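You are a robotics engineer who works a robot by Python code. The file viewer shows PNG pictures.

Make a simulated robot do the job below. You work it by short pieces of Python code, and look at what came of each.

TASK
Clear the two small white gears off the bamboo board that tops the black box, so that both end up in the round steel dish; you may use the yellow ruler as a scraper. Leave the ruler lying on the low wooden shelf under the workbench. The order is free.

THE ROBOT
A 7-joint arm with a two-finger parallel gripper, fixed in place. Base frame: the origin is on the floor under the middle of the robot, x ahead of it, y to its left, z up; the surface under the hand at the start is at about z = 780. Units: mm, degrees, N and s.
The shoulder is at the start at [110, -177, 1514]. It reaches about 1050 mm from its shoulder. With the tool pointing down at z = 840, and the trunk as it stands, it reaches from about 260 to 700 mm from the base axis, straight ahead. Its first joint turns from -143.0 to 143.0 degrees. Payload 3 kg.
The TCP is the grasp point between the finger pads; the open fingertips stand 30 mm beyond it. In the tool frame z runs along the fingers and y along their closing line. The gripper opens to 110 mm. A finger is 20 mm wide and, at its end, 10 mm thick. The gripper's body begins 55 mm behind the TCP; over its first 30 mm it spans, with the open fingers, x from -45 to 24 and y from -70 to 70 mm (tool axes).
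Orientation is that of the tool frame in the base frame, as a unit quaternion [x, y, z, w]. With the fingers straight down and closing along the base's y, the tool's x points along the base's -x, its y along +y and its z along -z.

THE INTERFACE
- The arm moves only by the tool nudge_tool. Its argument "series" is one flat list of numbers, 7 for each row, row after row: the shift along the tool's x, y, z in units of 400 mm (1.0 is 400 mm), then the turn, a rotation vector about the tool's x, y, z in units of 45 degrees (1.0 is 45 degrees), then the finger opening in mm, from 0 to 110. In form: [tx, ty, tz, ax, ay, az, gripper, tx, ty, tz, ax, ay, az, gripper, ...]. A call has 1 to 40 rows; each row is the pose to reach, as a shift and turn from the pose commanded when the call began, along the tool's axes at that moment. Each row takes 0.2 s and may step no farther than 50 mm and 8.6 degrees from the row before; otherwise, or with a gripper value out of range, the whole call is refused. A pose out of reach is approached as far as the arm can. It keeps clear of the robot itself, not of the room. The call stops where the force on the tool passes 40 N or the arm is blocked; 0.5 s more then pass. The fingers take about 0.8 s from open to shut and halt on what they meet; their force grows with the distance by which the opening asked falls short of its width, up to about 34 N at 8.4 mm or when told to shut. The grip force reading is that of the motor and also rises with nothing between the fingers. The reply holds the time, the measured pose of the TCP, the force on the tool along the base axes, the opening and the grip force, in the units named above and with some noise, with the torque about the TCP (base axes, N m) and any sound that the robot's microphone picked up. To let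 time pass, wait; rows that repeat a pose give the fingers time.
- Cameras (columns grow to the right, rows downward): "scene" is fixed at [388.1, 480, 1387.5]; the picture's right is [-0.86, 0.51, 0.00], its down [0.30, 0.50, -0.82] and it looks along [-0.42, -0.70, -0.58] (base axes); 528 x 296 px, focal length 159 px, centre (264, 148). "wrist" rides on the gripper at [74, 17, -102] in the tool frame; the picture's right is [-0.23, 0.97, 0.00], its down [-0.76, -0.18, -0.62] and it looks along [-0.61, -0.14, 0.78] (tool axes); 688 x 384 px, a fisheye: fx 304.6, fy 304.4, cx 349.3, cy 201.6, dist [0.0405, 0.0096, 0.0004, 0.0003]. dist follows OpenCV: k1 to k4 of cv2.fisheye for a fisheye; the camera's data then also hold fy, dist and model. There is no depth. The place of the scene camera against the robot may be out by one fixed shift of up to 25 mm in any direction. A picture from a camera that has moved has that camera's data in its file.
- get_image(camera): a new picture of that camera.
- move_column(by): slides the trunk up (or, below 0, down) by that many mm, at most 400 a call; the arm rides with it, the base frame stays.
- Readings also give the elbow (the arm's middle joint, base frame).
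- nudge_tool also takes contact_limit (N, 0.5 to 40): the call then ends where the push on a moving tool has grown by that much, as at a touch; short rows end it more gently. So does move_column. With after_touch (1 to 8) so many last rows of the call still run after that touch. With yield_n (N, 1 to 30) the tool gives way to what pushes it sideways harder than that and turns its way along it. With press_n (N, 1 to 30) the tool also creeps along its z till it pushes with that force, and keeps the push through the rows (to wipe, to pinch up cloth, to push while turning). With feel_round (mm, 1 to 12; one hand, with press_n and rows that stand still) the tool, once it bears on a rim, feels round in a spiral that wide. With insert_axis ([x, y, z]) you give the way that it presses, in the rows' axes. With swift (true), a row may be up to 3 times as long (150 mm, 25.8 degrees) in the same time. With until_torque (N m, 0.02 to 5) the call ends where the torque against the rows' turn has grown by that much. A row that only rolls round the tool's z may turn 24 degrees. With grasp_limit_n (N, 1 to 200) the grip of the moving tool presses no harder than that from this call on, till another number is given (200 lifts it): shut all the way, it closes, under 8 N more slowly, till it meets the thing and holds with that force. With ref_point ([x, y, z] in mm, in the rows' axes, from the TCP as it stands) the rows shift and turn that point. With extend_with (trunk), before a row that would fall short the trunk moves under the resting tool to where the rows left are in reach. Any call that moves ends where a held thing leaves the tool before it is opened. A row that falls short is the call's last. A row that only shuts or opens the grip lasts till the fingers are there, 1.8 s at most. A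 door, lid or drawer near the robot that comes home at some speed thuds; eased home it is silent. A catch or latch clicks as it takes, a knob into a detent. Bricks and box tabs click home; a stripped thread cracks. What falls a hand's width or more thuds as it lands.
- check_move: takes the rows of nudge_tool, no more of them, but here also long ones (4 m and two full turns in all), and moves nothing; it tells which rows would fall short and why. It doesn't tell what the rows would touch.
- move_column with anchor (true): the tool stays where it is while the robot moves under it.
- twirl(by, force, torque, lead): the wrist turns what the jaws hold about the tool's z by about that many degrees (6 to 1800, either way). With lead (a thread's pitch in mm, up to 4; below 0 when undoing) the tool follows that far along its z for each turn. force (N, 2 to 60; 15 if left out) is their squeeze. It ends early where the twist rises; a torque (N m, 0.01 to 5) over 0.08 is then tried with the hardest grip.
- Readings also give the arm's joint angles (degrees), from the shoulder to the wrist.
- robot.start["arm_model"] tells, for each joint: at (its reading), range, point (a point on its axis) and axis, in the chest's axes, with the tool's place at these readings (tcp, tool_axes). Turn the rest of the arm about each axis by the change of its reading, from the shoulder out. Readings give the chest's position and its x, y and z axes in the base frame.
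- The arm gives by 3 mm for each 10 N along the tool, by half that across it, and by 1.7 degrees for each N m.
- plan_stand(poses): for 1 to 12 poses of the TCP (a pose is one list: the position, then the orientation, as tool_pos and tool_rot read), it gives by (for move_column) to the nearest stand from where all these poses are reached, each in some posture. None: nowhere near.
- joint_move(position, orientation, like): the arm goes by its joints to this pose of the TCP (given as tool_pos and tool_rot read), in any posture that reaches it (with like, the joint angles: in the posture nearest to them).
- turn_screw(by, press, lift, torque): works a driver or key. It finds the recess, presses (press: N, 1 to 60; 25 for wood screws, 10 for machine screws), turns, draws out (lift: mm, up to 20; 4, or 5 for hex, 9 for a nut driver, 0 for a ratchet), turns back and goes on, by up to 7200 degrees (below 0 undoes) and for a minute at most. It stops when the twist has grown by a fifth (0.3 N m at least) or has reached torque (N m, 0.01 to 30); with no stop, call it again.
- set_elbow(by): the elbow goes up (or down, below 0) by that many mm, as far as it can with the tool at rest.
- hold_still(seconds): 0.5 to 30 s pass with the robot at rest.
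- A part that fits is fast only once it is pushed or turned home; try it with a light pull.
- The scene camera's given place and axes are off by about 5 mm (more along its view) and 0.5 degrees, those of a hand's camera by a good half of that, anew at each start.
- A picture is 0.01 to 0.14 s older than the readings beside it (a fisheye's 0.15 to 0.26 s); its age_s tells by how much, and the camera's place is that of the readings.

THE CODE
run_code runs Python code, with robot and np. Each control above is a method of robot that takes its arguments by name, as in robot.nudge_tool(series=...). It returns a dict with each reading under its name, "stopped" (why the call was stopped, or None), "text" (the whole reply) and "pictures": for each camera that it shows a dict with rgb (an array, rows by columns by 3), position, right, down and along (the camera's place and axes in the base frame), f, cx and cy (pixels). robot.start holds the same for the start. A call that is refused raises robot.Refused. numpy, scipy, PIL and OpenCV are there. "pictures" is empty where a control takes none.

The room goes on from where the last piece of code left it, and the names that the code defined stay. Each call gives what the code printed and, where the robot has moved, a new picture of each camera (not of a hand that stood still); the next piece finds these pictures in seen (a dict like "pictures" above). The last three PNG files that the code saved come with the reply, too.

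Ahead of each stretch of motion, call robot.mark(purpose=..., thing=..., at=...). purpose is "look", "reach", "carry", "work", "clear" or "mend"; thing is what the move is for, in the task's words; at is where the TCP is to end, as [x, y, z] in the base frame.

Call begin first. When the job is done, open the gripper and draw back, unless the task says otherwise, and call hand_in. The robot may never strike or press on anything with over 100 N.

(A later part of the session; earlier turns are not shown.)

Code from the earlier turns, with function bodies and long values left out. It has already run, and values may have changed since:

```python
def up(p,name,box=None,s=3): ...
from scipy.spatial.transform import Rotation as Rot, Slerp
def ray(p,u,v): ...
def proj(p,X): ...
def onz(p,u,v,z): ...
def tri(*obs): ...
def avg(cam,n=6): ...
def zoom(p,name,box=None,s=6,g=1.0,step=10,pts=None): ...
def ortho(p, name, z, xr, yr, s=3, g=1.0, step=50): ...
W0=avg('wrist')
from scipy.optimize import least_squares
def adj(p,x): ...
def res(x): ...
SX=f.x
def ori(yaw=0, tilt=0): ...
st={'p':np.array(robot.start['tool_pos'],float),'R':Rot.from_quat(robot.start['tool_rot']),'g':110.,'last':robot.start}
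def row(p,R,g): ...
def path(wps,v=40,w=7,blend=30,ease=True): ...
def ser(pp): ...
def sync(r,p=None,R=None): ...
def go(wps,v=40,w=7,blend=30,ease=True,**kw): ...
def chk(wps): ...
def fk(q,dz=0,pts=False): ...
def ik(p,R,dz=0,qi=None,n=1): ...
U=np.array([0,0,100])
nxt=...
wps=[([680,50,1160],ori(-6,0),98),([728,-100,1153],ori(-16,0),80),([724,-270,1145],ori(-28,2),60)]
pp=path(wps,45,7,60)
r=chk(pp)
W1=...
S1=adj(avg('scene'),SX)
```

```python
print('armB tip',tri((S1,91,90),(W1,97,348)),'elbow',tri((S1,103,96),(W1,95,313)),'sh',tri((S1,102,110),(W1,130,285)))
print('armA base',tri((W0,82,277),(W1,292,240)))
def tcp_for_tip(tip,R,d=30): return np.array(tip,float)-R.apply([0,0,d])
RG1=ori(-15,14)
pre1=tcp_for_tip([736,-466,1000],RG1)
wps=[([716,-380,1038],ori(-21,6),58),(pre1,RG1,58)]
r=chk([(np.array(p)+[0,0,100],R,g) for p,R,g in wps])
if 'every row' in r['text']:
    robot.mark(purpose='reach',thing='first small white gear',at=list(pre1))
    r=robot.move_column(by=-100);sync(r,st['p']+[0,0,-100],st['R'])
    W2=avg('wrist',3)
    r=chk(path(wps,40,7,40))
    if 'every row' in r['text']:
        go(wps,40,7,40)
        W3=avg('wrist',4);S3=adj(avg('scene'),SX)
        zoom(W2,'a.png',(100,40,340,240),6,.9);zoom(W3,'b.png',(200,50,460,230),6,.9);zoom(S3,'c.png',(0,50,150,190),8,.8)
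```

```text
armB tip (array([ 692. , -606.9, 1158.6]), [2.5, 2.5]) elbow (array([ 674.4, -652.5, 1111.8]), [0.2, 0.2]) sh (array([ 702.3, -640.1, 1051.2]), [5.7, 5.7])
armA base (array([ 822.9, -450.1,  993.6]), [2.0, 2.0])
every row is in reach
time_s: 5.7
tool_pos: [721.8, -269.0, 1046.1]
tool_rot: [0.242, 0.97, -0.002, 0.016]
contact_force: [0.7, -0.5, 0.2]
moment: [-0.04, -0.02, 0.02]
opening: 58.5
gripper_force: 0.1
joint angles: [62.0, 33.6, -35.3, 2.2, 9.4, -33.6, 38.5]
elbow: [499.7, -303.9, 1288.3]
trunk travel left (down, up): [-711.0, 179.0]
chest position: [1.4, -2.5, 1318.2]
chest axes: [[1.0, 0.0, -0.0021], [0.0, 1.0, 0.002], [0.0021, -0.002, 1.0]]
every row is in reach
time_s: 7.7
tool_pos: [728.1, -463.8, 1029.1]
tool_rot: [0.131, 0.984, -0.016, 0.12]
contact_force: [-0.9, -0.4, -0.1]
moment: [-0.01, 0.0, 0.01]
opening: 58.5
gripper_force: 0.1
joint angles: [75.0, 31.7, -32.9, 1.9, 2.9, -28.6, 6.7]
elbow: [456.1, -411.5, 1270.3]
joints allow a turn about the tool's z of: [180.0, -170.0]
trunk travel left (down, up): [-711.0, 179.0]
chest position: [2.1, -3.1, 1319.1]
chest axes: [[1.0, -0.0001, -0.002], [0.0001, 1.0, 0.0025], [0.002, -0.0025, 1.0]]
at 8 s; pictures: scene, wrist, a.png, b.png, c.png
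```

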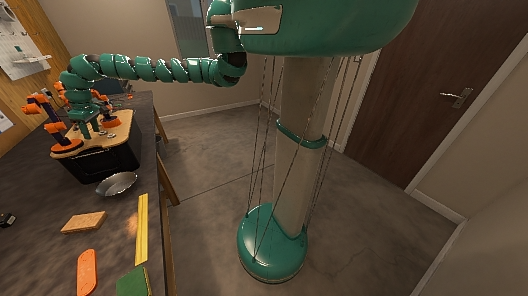

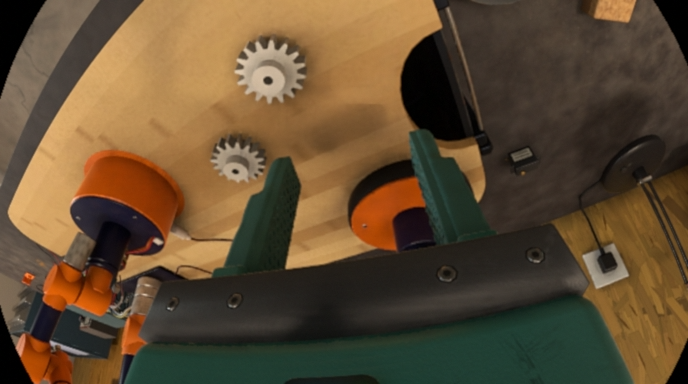

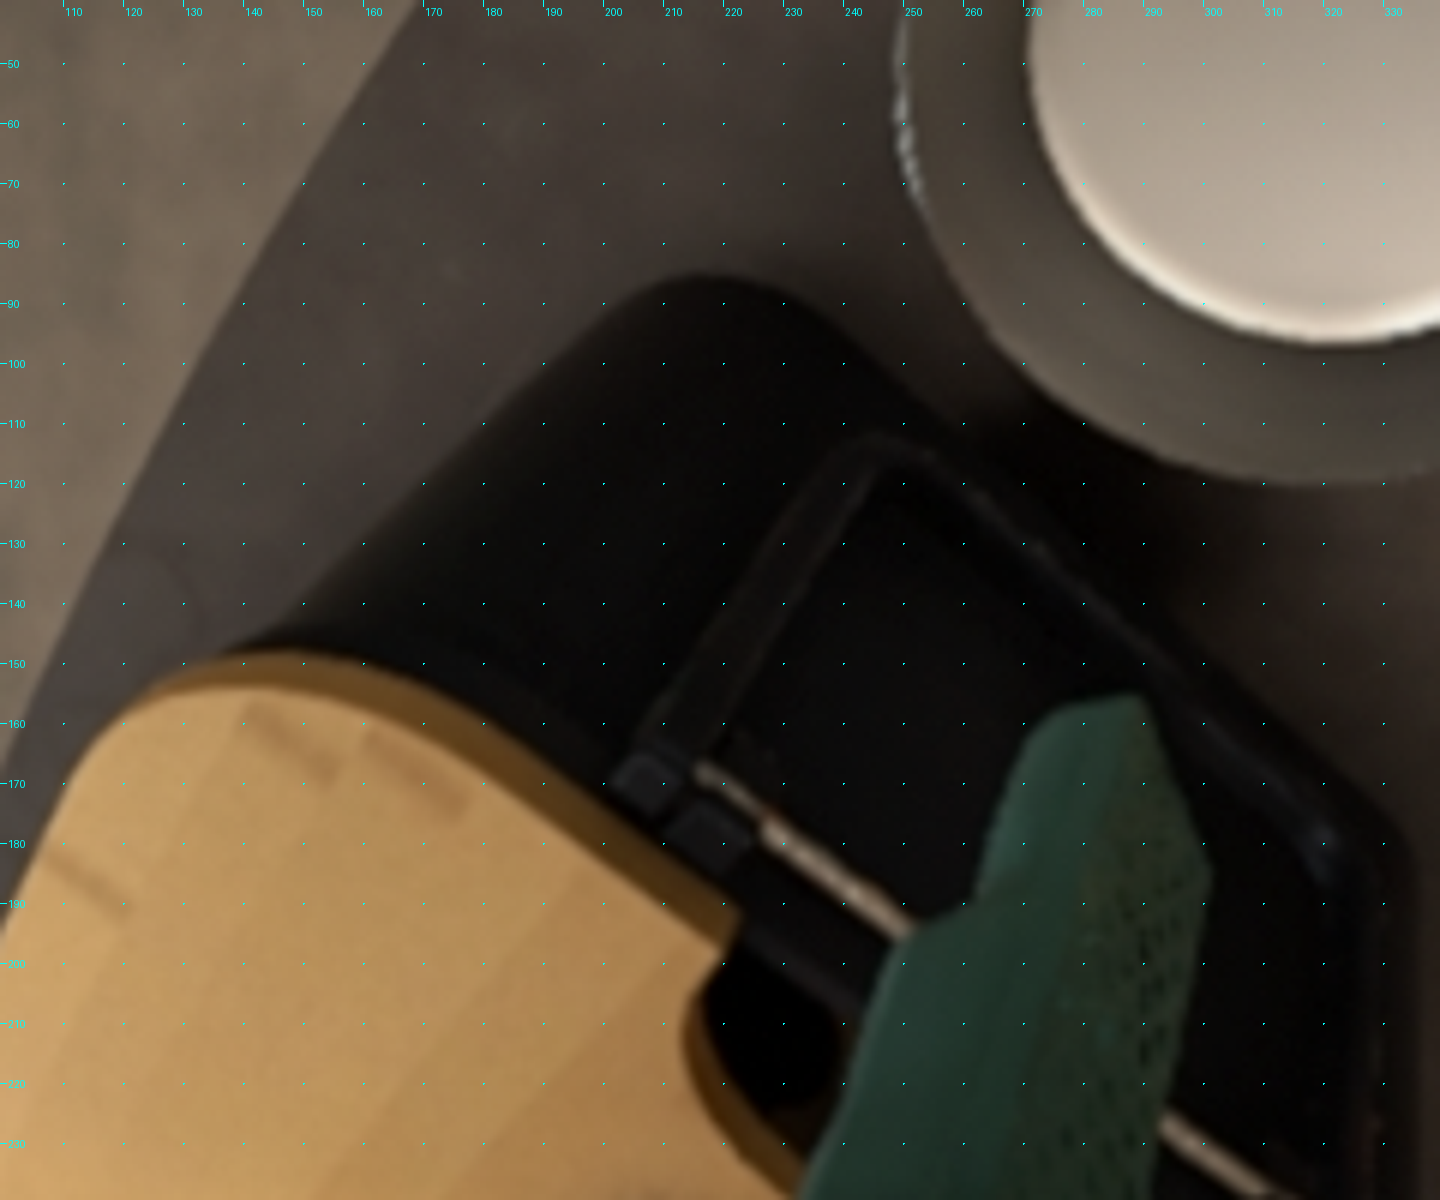

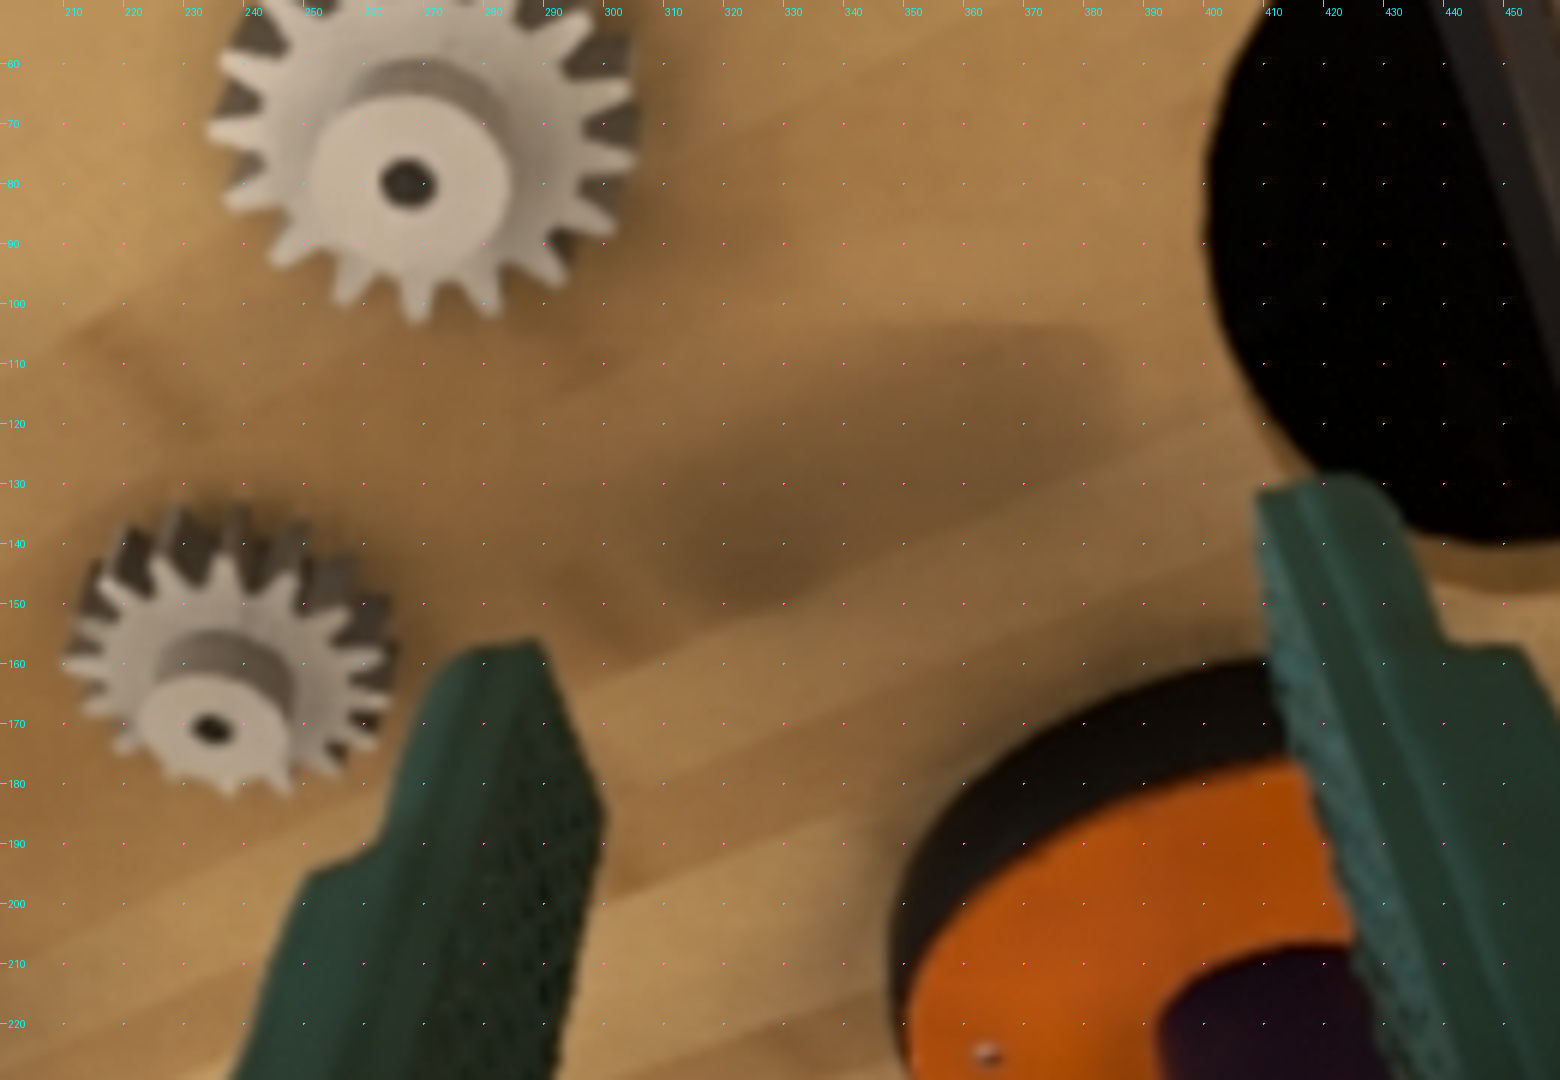

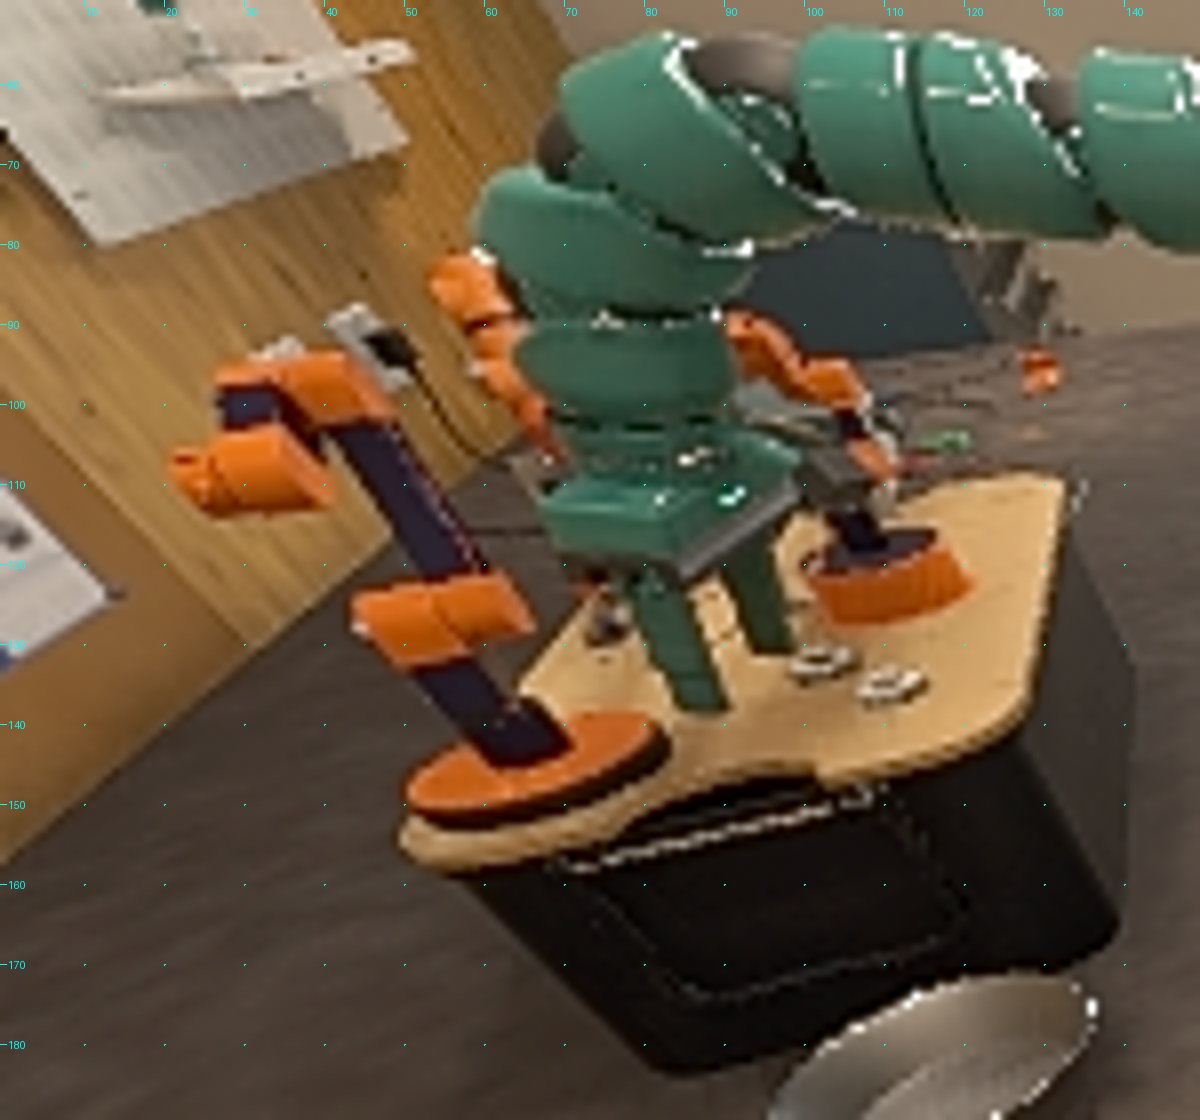

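```python
print('g2 hub',tri((W3,234.8,171),(W1,192,220.5)),tri((W3,234.8,171),(W1,192,220.5),(W0,36.5,243.5)))
print('notch',tri((W2,219,198),(W1,248.5,139.5)))
print('g1 now',tri((W3,267.5,80),(S3,110.5,134)))
zoom(W2,'a.png',None,2.4,.8,20);zoom(W3,'b.png',None,2.4,.8,20)
W3b=avg('wrist',2);zoom(W3b,'c.png',(200,20,330,200),7,.9)
```

```text
g2 hub (array([ 721.3, -534.6,  984.9]), [1.2, 1.2]) (array([ 723. , -538.8,  980.2]), [2.1, 1.2, 1.2])
notch (array([ 707.8, -398.5,  960.3]), [0.1, 0.1])
g1 now (array([ 686.9, -487.1,  971.8]), [3.2, 3.2])
at 8 s; pictures: a.png, b.png, c.png
```

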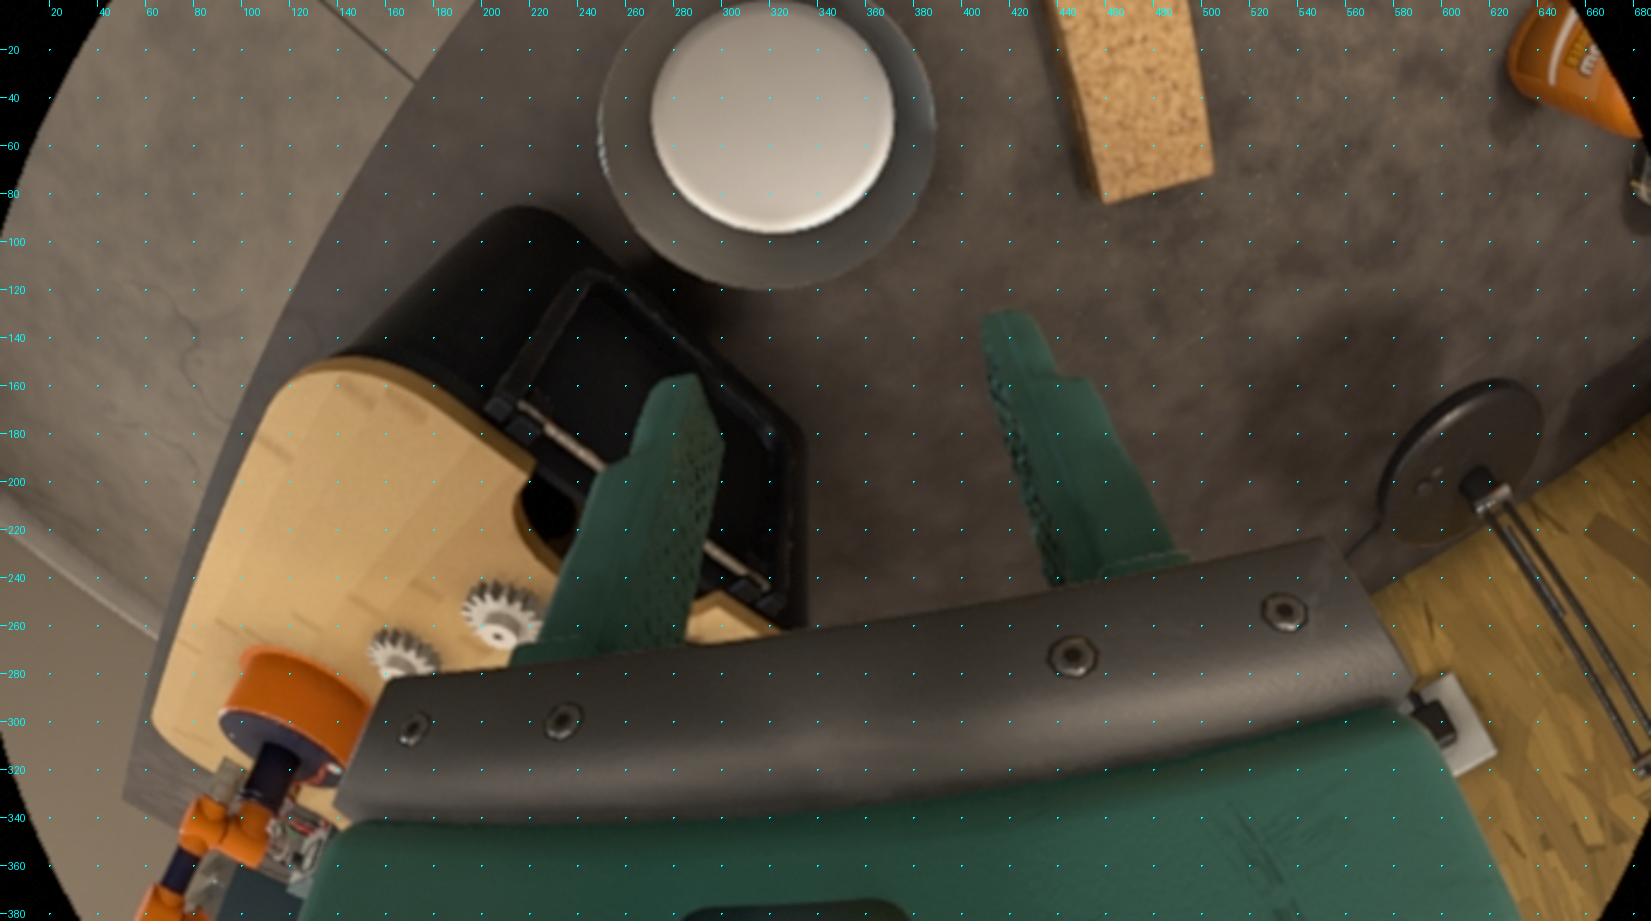

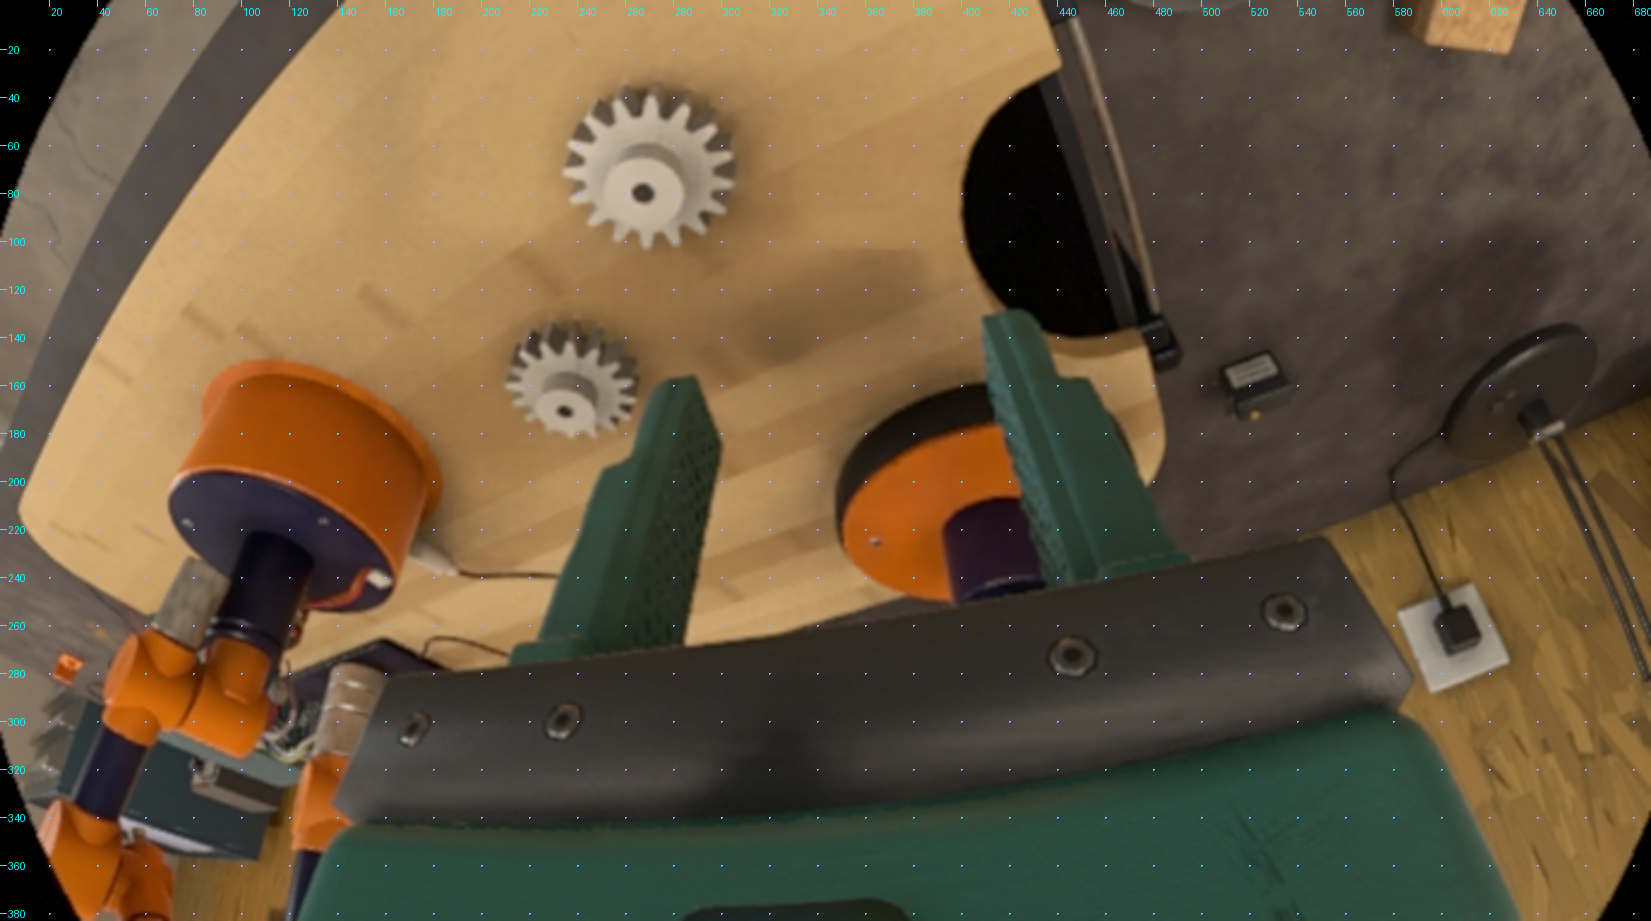

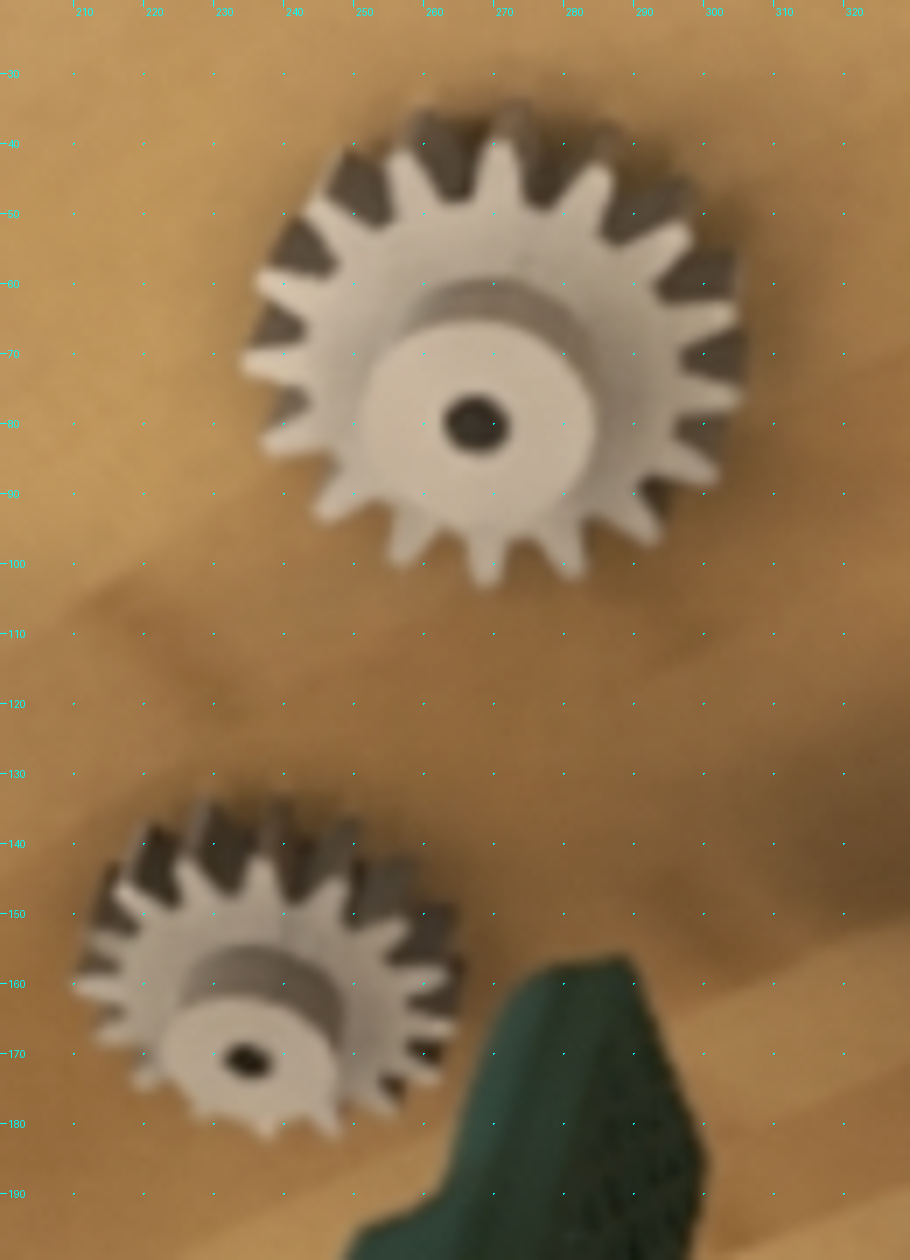

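```python
# camera-to-tool relation from the start
Rt0=Rot.from_quat(robot.start['tool_rot']);w=robot.start['pictures']['wrist']
def camR(p): return Rot.from_matrix(np.array([p['right'],p['down'],p['along']]).T)
RCT=Rt0.inv()*camR(w);PCT=Rt0.inv().apply(w['position']-np.array(robot.start['tool_pos']));print(PCT)
def toolof(p):
    Rt=camR(p)*RCT.inv();return p['position']-Rt.apply(PCT),Rt
def wadj(p,x):
    _,Rt=toolof(p);return adj(p,np.r_[Rt.apply(x[:3]),Rt.apply(x[3:6])])
Ws=[W0,W1,W2,W3]
tr={'g2':{0:(36.5,243.5),1:(192,220.5),3:(234.8,171)},
'g1old':{0:(57,245.5),1:(232.3,199),2:(206.5,264.5)},
'n1':{0:(66,224.3),1:(248.5,139.5),2:(219,198),3:(441.5,27)},
'n2':{0:(94.5,255.5),1:(305.5,189.5),2:(298,253),3:(476.5,143.5)},
'scr':{1:(315,250.7),3:(364,225)},
'con':{0:(16,255.3),1:(164,260.3),2:(138,320),3:(157.5,240.7)},
'ck1':{1:(438.5,61.5),2:(459.5,84),3:(595,18)},
'ck2':{1:(477,51.5),2:(505.5,71.5),3:(627.5,21.5)}}
ft=[((10,-29.3,30),(289,156)),((-10,-29.3,30),(301,185)),((10,29.3,30),(408.5,131.5)),((10,-55,30),(245,166.5)),((-10,-55,30),(258.5,194)),((10,55,30),(459,122.5)),((-10,55,30),(461,157))]
def resw(x):
    A=[wadj(p,x) for p in Ws];r=[]
    for k,t in tr.items():
        X,_=tri(*[(A[i],*uv) for i,uv in t.items()])
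        X=least_squares(lambda X:np.concatenate([proj(A[i],X)[0]-uv for i,uv in t.items()]),X,method='lm').x
        for i,uv in t.items():r+=list(proj(A[i],X)[0]-uv)
        out[k]=X
    pt,Rt=toolof(W0)
    for a,uv in ft:r+=list((proj(A[0],pt+Rt.apply(a))[0]-uv)/2.5)
    return r+list(x[:3]/3)+list(x[3:]/.3)
out={};f=least_squares(resw,np.zeros(6)+.01,diff_step=None,x_scale=[1,1,1,.1,.1,.1],jac=lambda x:np.array([(np.array(resw(x+.02*e))-np.array(resw(x-.02*e)))/.04 for e in np.eye(6)]).T)
print(np.round(f.x,2).tolist(),f.fun);resw(f.x);WX=f.x
for k in out:print(k,out[k])
A3=wadj(W3,WX);zh=out['g2'][2];zb=(out['n1'][2]+out['n2'][2])/2
g1=onz(A3,267.5,80,zh);print('g1',g1)
for z in (zh,zh-8,zh-16,zh-20):print(z,proj(A3,[*g1[:2],z]),proj(A3,[*out['g2'][:2],z]),np.linalg.norm(onz(A3,234,71,z)-onz(A3,305.5,76,z)))
print('armB',tri((wadj(W1,WX),115,280),(A3,61,288)),tri((wadj(W1,WX),130,287),(A3,95,298)),tri((wadj(W1,WX),95,313),(A3,32,360)))
```

```text
[  73.4   16.  -102.9]
[5.39, 0.27, 0.23, -0.14, -0.55, -0.37] [-0.9 -0.4  0.6  0.4  0.  -0.1 -0.7 -0.9  0.2 -0.   0.3  0.3  0.4 -1.4 -0.2  0.1  0.3  1.   0.1 -0.3  0.1  0.2  1.3 -0.9 -0.8  0.8 -0.2 -0.1 -0.8
  4.   0.8 -2.8  0.   0.2  0.4  0.  -0.2  0.6 -0.1 -0.4 -0.1  0.8  0.7  1.  -0.  -1.8 -0.2  0.2  0.5  0.6 -0.  -0.9  0.5 -0.4  0.5  0.4 -1.2 -0.
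  0.2 -0.4  0.5  0.2 -1.   0.  -1.3 -0.1  1.8  0.1  0.1 -0.5 -1.8 -1.2]
g2 [ 723.2 -539.3  978.6]
g1old [ 740.3 -466.   976.4]
n1 [ 706.9 -396.   961.5]
n2 [ 796.7 -396.   962.7]
scr [ 951.3 -547.4  886.3]
con [ 726.  -620.8 1004. ]
ck1 [ 831.1 -184.7  809. ]
ck2 [ 854.4 -126.3  803.4]
g1 [ 684.1 -481.6  978.6]
978.5944145953451 [[267.5  80. ]] [[234.8 170.9]] 34.20662600820763
970.5944145953451 [[269.8  72.1]] [[237.1 161.9]] 36.305400173969886
962.5944145953451 [[272.   64.8]] [[239.3 153.3]] 38.40417433973203
958.5944145953451 [[273.   61.4]] [[240.4 149.2]] 39.45356142261324
armB (array([ 677.9, -648. , 1058. ]), [0.1, 0.1]) (array([ 701.4, -645.3, 1056.1]), [0.7, 0.7]) (array([ 675.3, -665.7, 1107.2]), [0.9, 0.9])
at 8 s; pictures: none, as the robot has not moved
```

```python
tr.pop('scr');out={}
f=least_squares(resw,np.zeros(6)+.01,x_scale=[1,1,1,.1,.1,.1],jac=lambda x:np.array([(np.array(resw(x+.02*e))-np.array(resw(x-.02*e)))/.04 for e in np.eye(6)]).T)
print(np.round(f.x,2).tolist(),f.fun);resw(f.x);WX=f.x
for k in out:print(k,out[k])
A3=wadj(W3,WX);zh=out['g2'][2]
g1=onz(A3,267.5,80,zh);print('g1',g1)
A2=wadj(W2,WX);A1=wadj(W1,WX);A0=wadj(W0,WX)
def circ(P):
    P=np.array(P)[:,:2];f=least_squares(lambda c:np.linalg.norm(P-c[:2],axis=1)-c[2],[*P.mean(0),50]);return f.x
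for z in (780,785,815,825,835):
    print(z,circ([onz(A2,*uv,z) for uv in ([(271,48),(322,96.5),(372,48),(322,0)] if z<800 else [(248.5,52),(318,120),(389,52)])]),circ([onz(A0,*uv,z) for uv in ([(121,148),(135,172),(153,180),(165,174)] if z<800 else [(104.7,153),(124,132),(167,177),(147,196.5)])]))
ortho(A3,'a.png',970,(600,900),(-720,-370),4,.9,step=20)
```

```text
[4.94, 0.17, 0.1, -0.15, -0.37, -0.41] [-0.9 -0.3  0.6  0.7  0.  -0.3 -0.7 -0.8  0.3  0.1  0.2  0.2  0.3 -1.3 -0.   0.4  0.3  1.   0.1 -0.5  0.   0.3  1.3 -0.7 -0.8  0.8 -0.2 -0.3 -0.
  0.2  0.4  0.3 -0.3  0.7 -0.  -0.6 -0.   1.   0.7  0.9 -0.  -1.8 -0.2  0.3  0.5  0.6 -0.  -0.9  0.5 -0.4  0.5  0.4 -1.1 -0.   0.1 -0.4  0.4  0.3
 -0.9  0.  -1.2 -0.   1.6  0.1  0.  -0.5 -1.2 -1.4]
g2 [ 723.3 -539.4  978.2]
g1old [ 740.2 -465.7  976.1]
n1 [ 706.8 -396.   961.2]
n2 [ 796.6 -395.9  962.2]
con [ 726.2 -620.9 1003.6]
ck1 [ 830.4 -184.3  808.5]
ck2 [ 853.8 -125.8  802.9]
g1 [ 684.3 -481.8  978.2]
780 [ 701.5 -288.7   59.4] [ 701.8 -289.3   60.1]
785 [ 700.9 -287.7   58.6] [ 700.1 -284.4   59.5]
815 [ 700.5 -289.3   76.1] [ 703.5 -294.6   77.1]
825 [ 699.2 -287.1   73.8] [ 699.7 -284.    75.4]
835 [ 697.9 -284.9   71.5] [ 696.  -273.4   73.7]
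at 8 s; pictures: a.png
```

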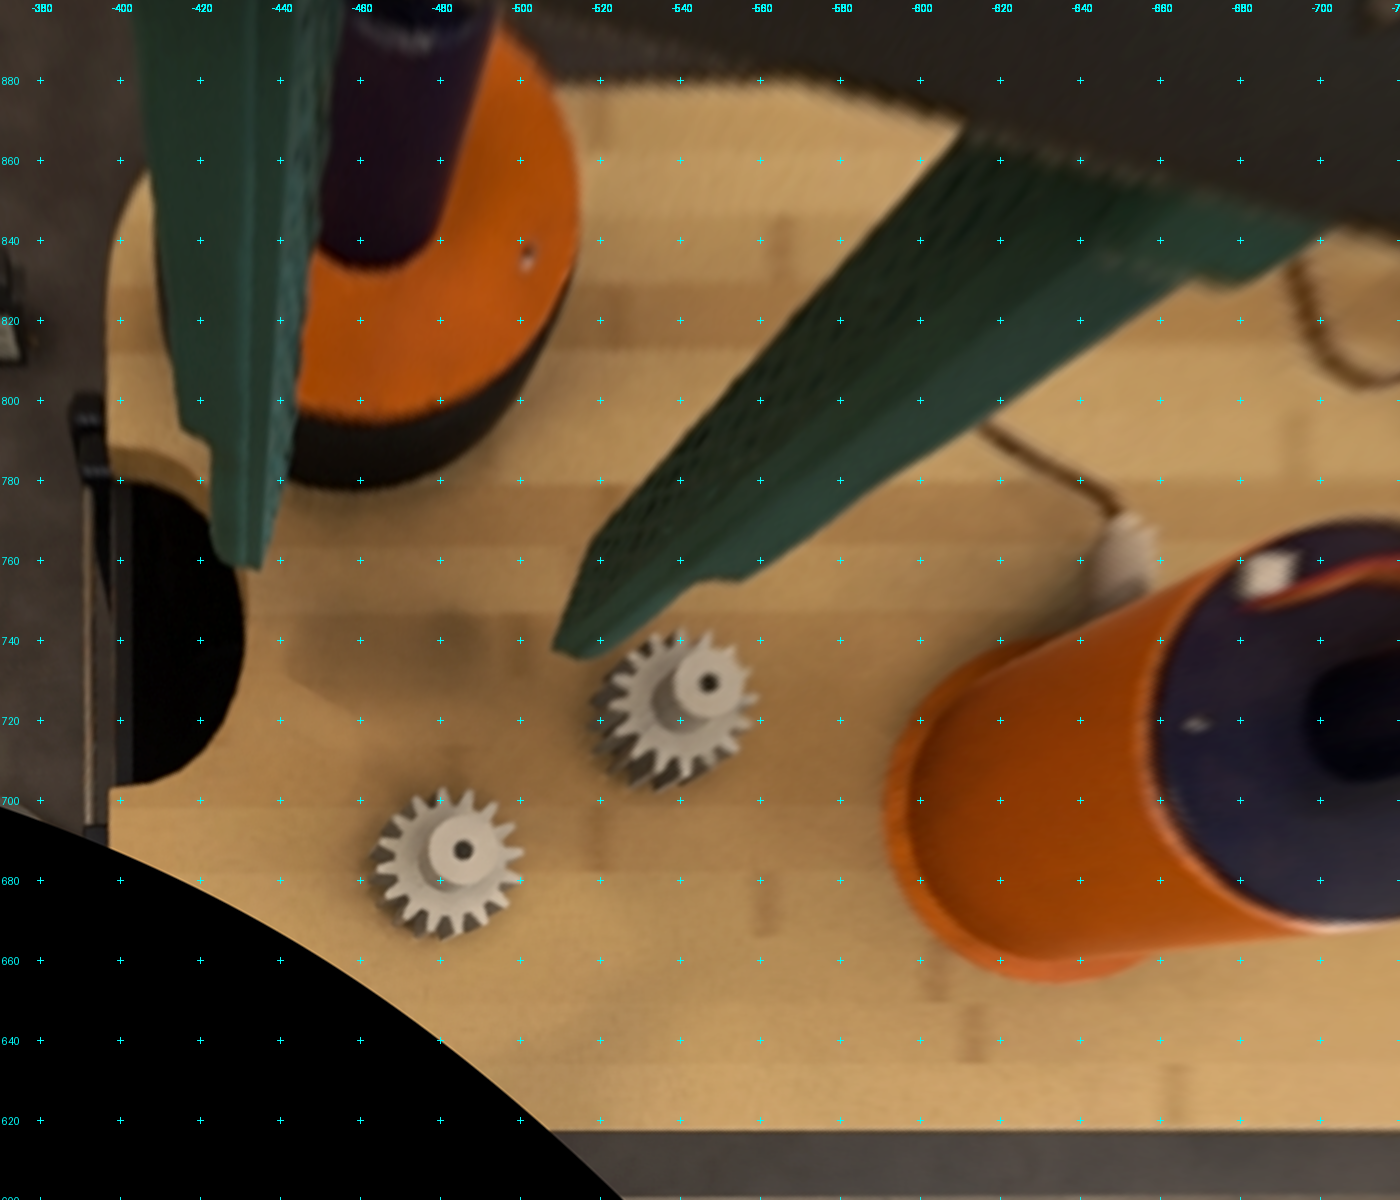

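```python
RG1=ori(-25,5)
pre1=tcp_for_tip([682.5,-481,988],RG1)
wps=[(pre1+[12,3,6],ori(-23,7),58),(pre1,RG1,58)]
r=chk(path(wps,30,6,15)+[(tcp_for_tip([684.3,-481.8,963],RG1),RG1,58)])
if 'every row' in r['text']:
    robot.mark(purpose='reach',thing='first small white gear',at=list(tcp_for_tip([684.3,-481.8,964],RG1)))
    go(wps,30,6,15)
    W4=avg('wrist',3);A4=wadj(W4,WX)
    zoom(A4,'a.png',(240,50,460,220),6,.9,pts=[g1,out['g2']])
```

```text
every row is in reach
time_s: 8.9
tool_pos: [678.4, -478.5, 1019.1]
tool_rot: [0.218, 0.975, -0.011, 0.045]
contact_force: [1.3, -0.2, 0.2]
moment: [-0.01, 0.0, 0.01]
opening: 58.5
gripper_force: 0.1
joint angles: [78.6, 31.5, -33.8, 2.2, 2.7, -31.8, 14.7]
elbow: [442.3, -423.7, 1267.1]
joints allow a turn about the tool's z of: [160.0, -180.0]
trunk travel left (down, up): [-711.0, 179.0]
chest position: [1.7, -3.2, 1319.0]
chest axes: [[1.0, 0.0001, -0.0017], [-0.0001, 1.0, 0.0027], [0.0017, -0.0027, 1.0]]
at 9 s; pictures: scene, wrist, a.png
```

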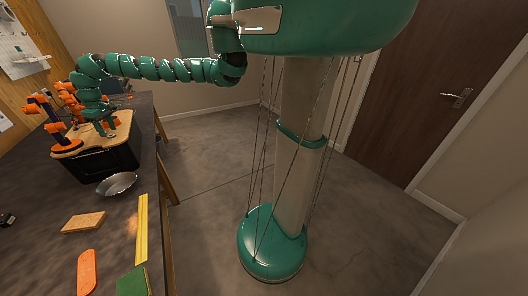

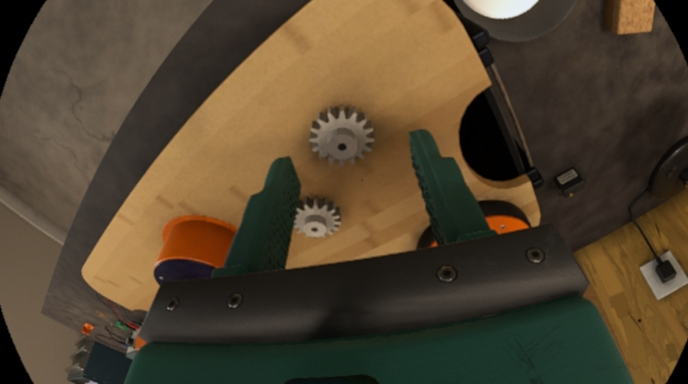

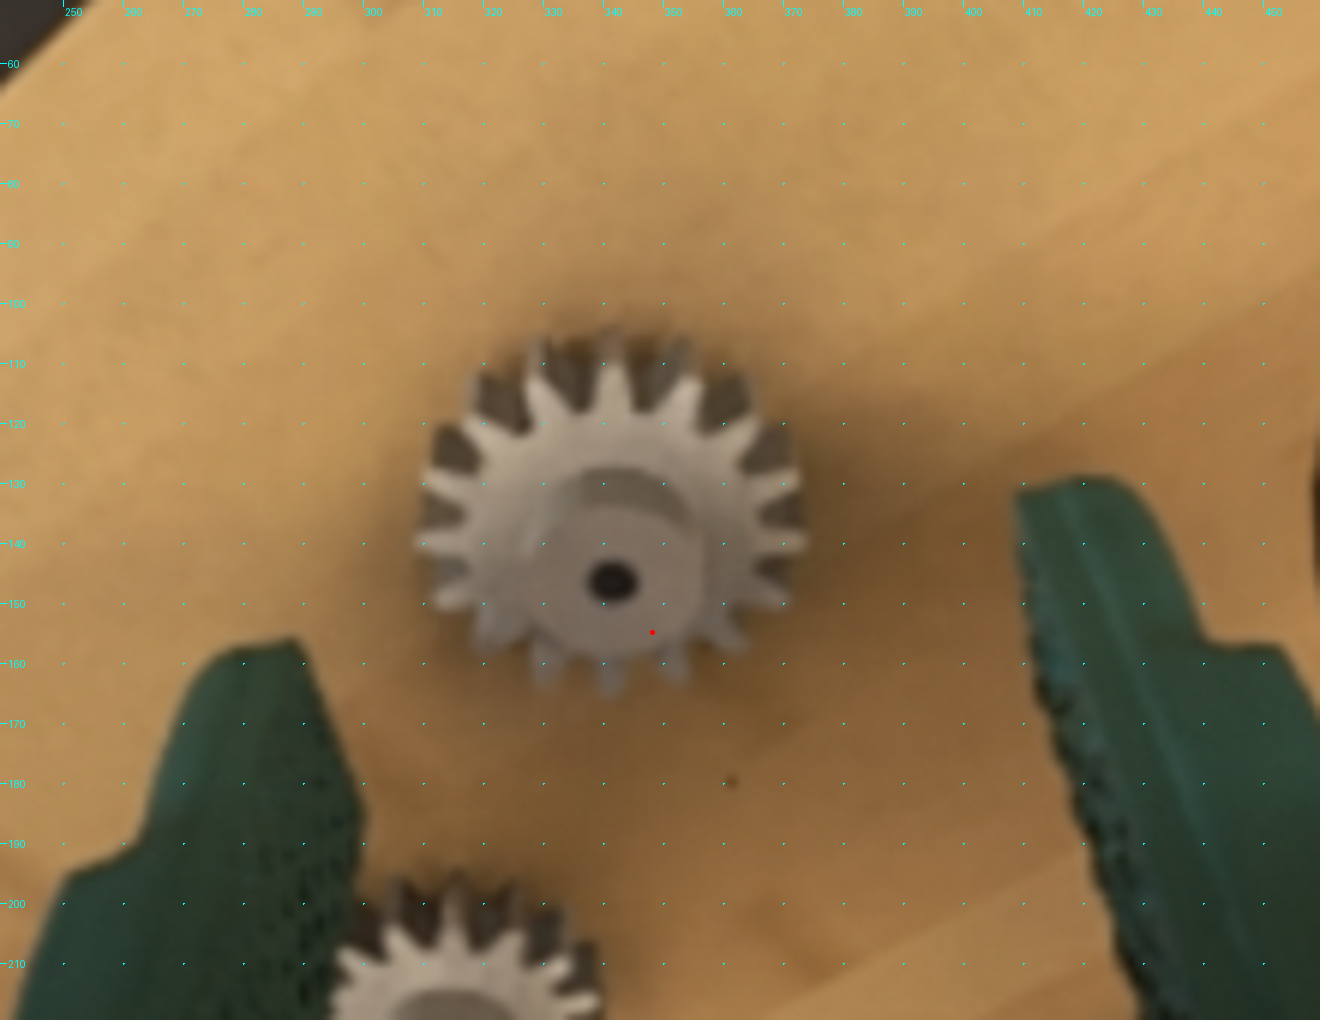

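```python
zoom(A4,'a.png',(280,70,560,260),5.5,.9,pts=[g1,out['g2'],out['n1'],out['n2']])
zoom(A3,'b.png',(380,0,520,170),7,.9,pts=[g1,out['g2'],out['n1'],out['n2']])
print(tri((A3,267.5,80),(A4,341.5,146.5)),tri((W3,267.5,80),(W4,341.5,146.5)))
print(toolof(W4)[0],toolof(W3)[0],st['p'])
for z in (966,970,974,978): print(z,np.linalg.norm(onz(A4,308.5,139.5,z)-onz(A4,374,139.5,z)),np.linalg.norm(onz(A3,233.8,71,z)-onz(A3,305.5,76,z)))
```

```text
(array([ 697.5, -497.6,  941.7]), [1.3, 1.3]) (array([ 702.6, -502.2,  936.8]), [1.1, 1.1])
[ 679.  -476.9 1018.7] [ 727.7 -462.3 1028.3] [ 680.1 -479.9 1017.9]
966 37.43359068181407 37.63263079367907
970 36.420848120173275 36.58156810754039
974 35.408105558532526 35.530505421401756
978 34.39536299689185 34.47944273526314
at 9 s; pictures: a.png, b.png
```

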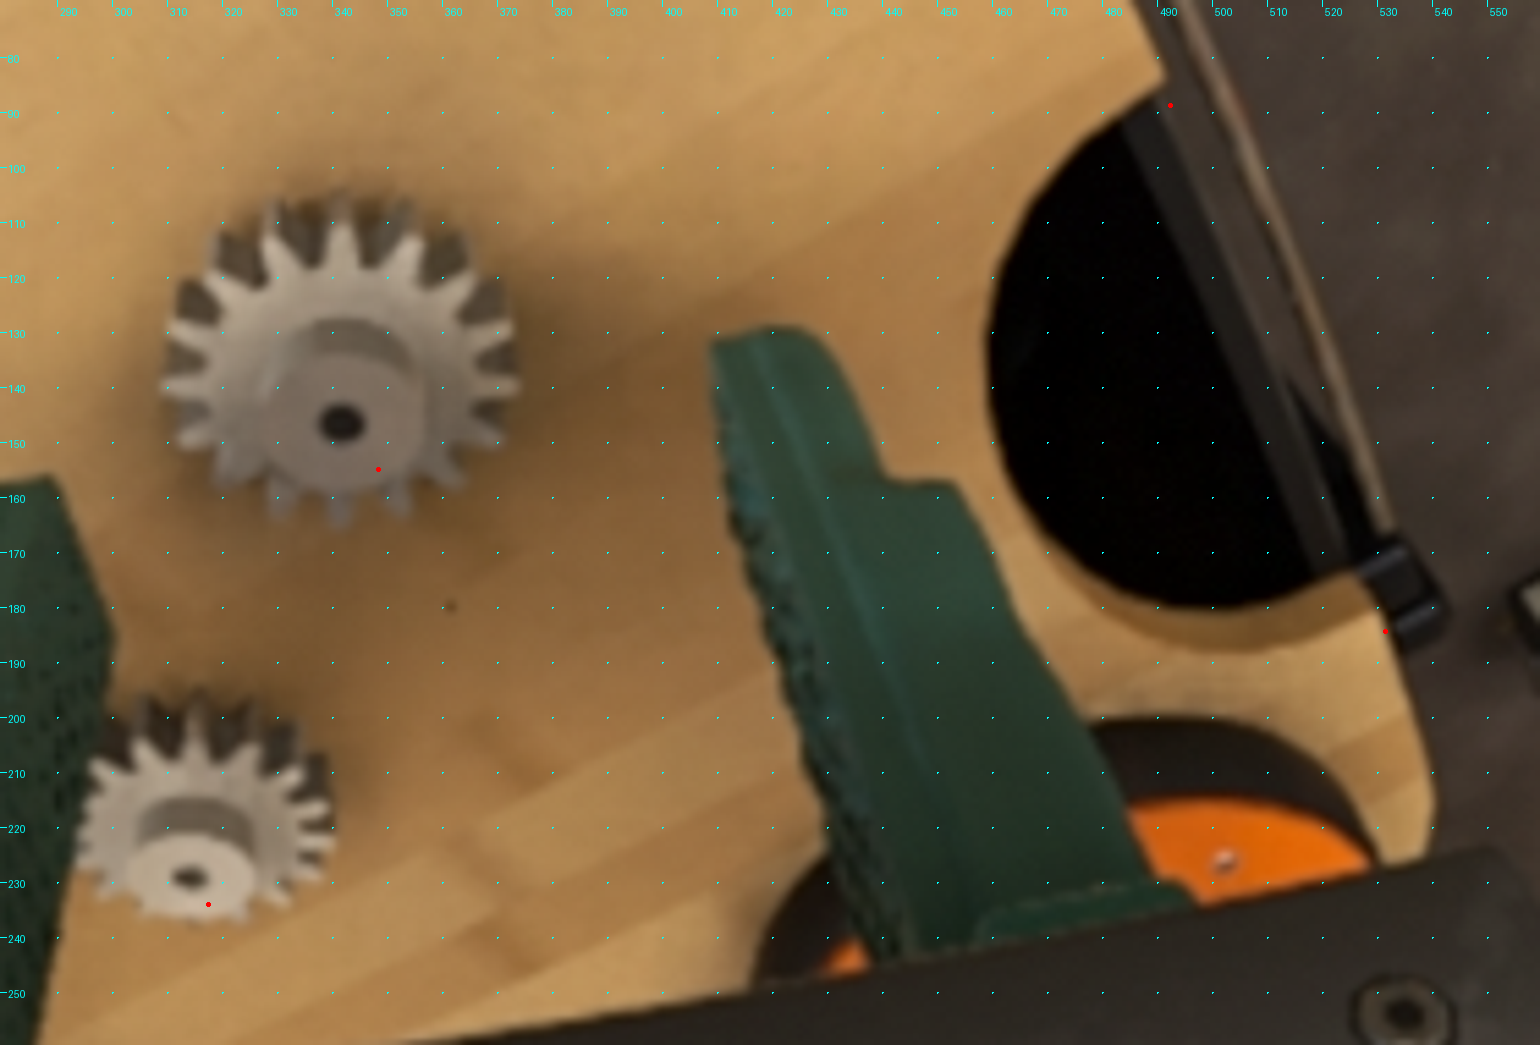

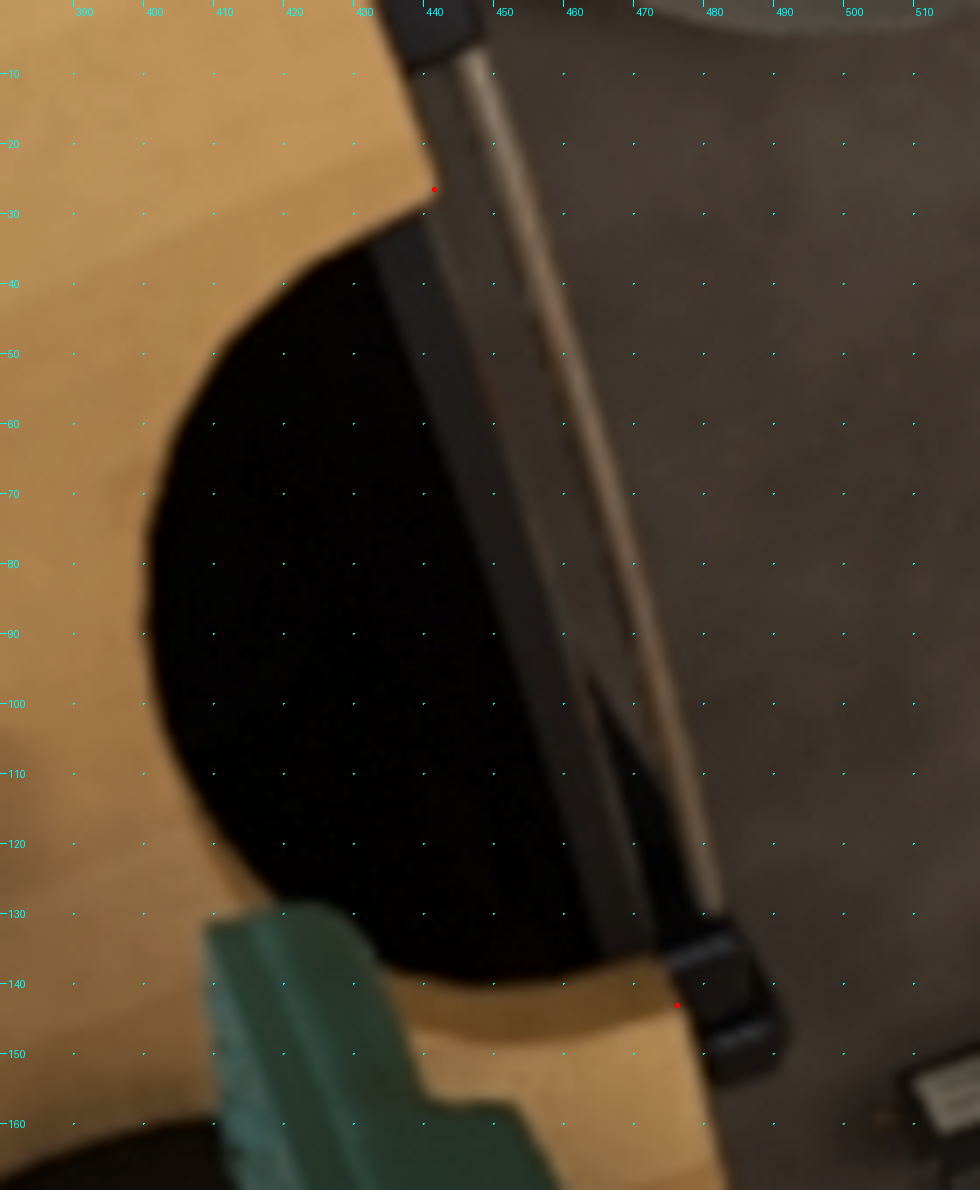

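```python
g1=onz(A4,341.5,146.5,977);print(g1,onz(W4,341.5,146.5,977), onz(A4,314,229,977))
def descend(p,R,g,lim=3.5,back=1.5,v=5):
    pp=path([(p,R,g)],v,3,0,False)
    pp.append((np.array(p)+[0,0,back],R,g))
    r=robot.nudge_tool(series=ser(pp),contact_limit=lim,after_touch=1);st['g']=g
    sync(r);return r
tgt=tcp_for_tip([g1[0]+1,g1[1]-1,958],RG1)
r=descend(tgt,RG1,58)
print('tip',st['p']+st['R'].apply([0,0,30]))
W5=avg('wrist',3);A5=wadj(W5,WX);zoom(A5,'a.png',(240,70,460,240),6,.9)
```

```text
[ 678.3 -481.7  977. ] [ 681.4 -484.4  977. ] [ 718.9 -538.7  977. ]
time_s: 11.0
tool_pos: [675.7, -481.3, 994.5]
tool_rot: [0.218, 0.975, -0.011, 0.045]
contact_force: [0.5, -0.4, 0.8]
moment: [0.04, 0.06, -0.01]
opening: 58.5
gripper_force: 0.1
joint angles: [79.0, 31.3, -34.0, 1.2, 2.0, -30.4, 14.4]
elbow: [440.2, -421.6, 1255.8]
joints allow a turn about the tool's z of: [170.0, -180.0]
trunk travel left (down, up): [-712.0, 178.0]
chest position: [1.7, -3.2, 1319.0]
chest axes: [[1.0, 0.0, -0.0017], [0.0, 1.0, 0.0026], [0.0017, -0.0026, 1.0]]
stopped in row 8: the force on the tool changed by as much as was asked; the commanded pose now lies on the row's line, as far along as the tool got
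tip [ 678.2 -482.5  964.6]
at 11 s; pictures: scene, wrist, a.png
```

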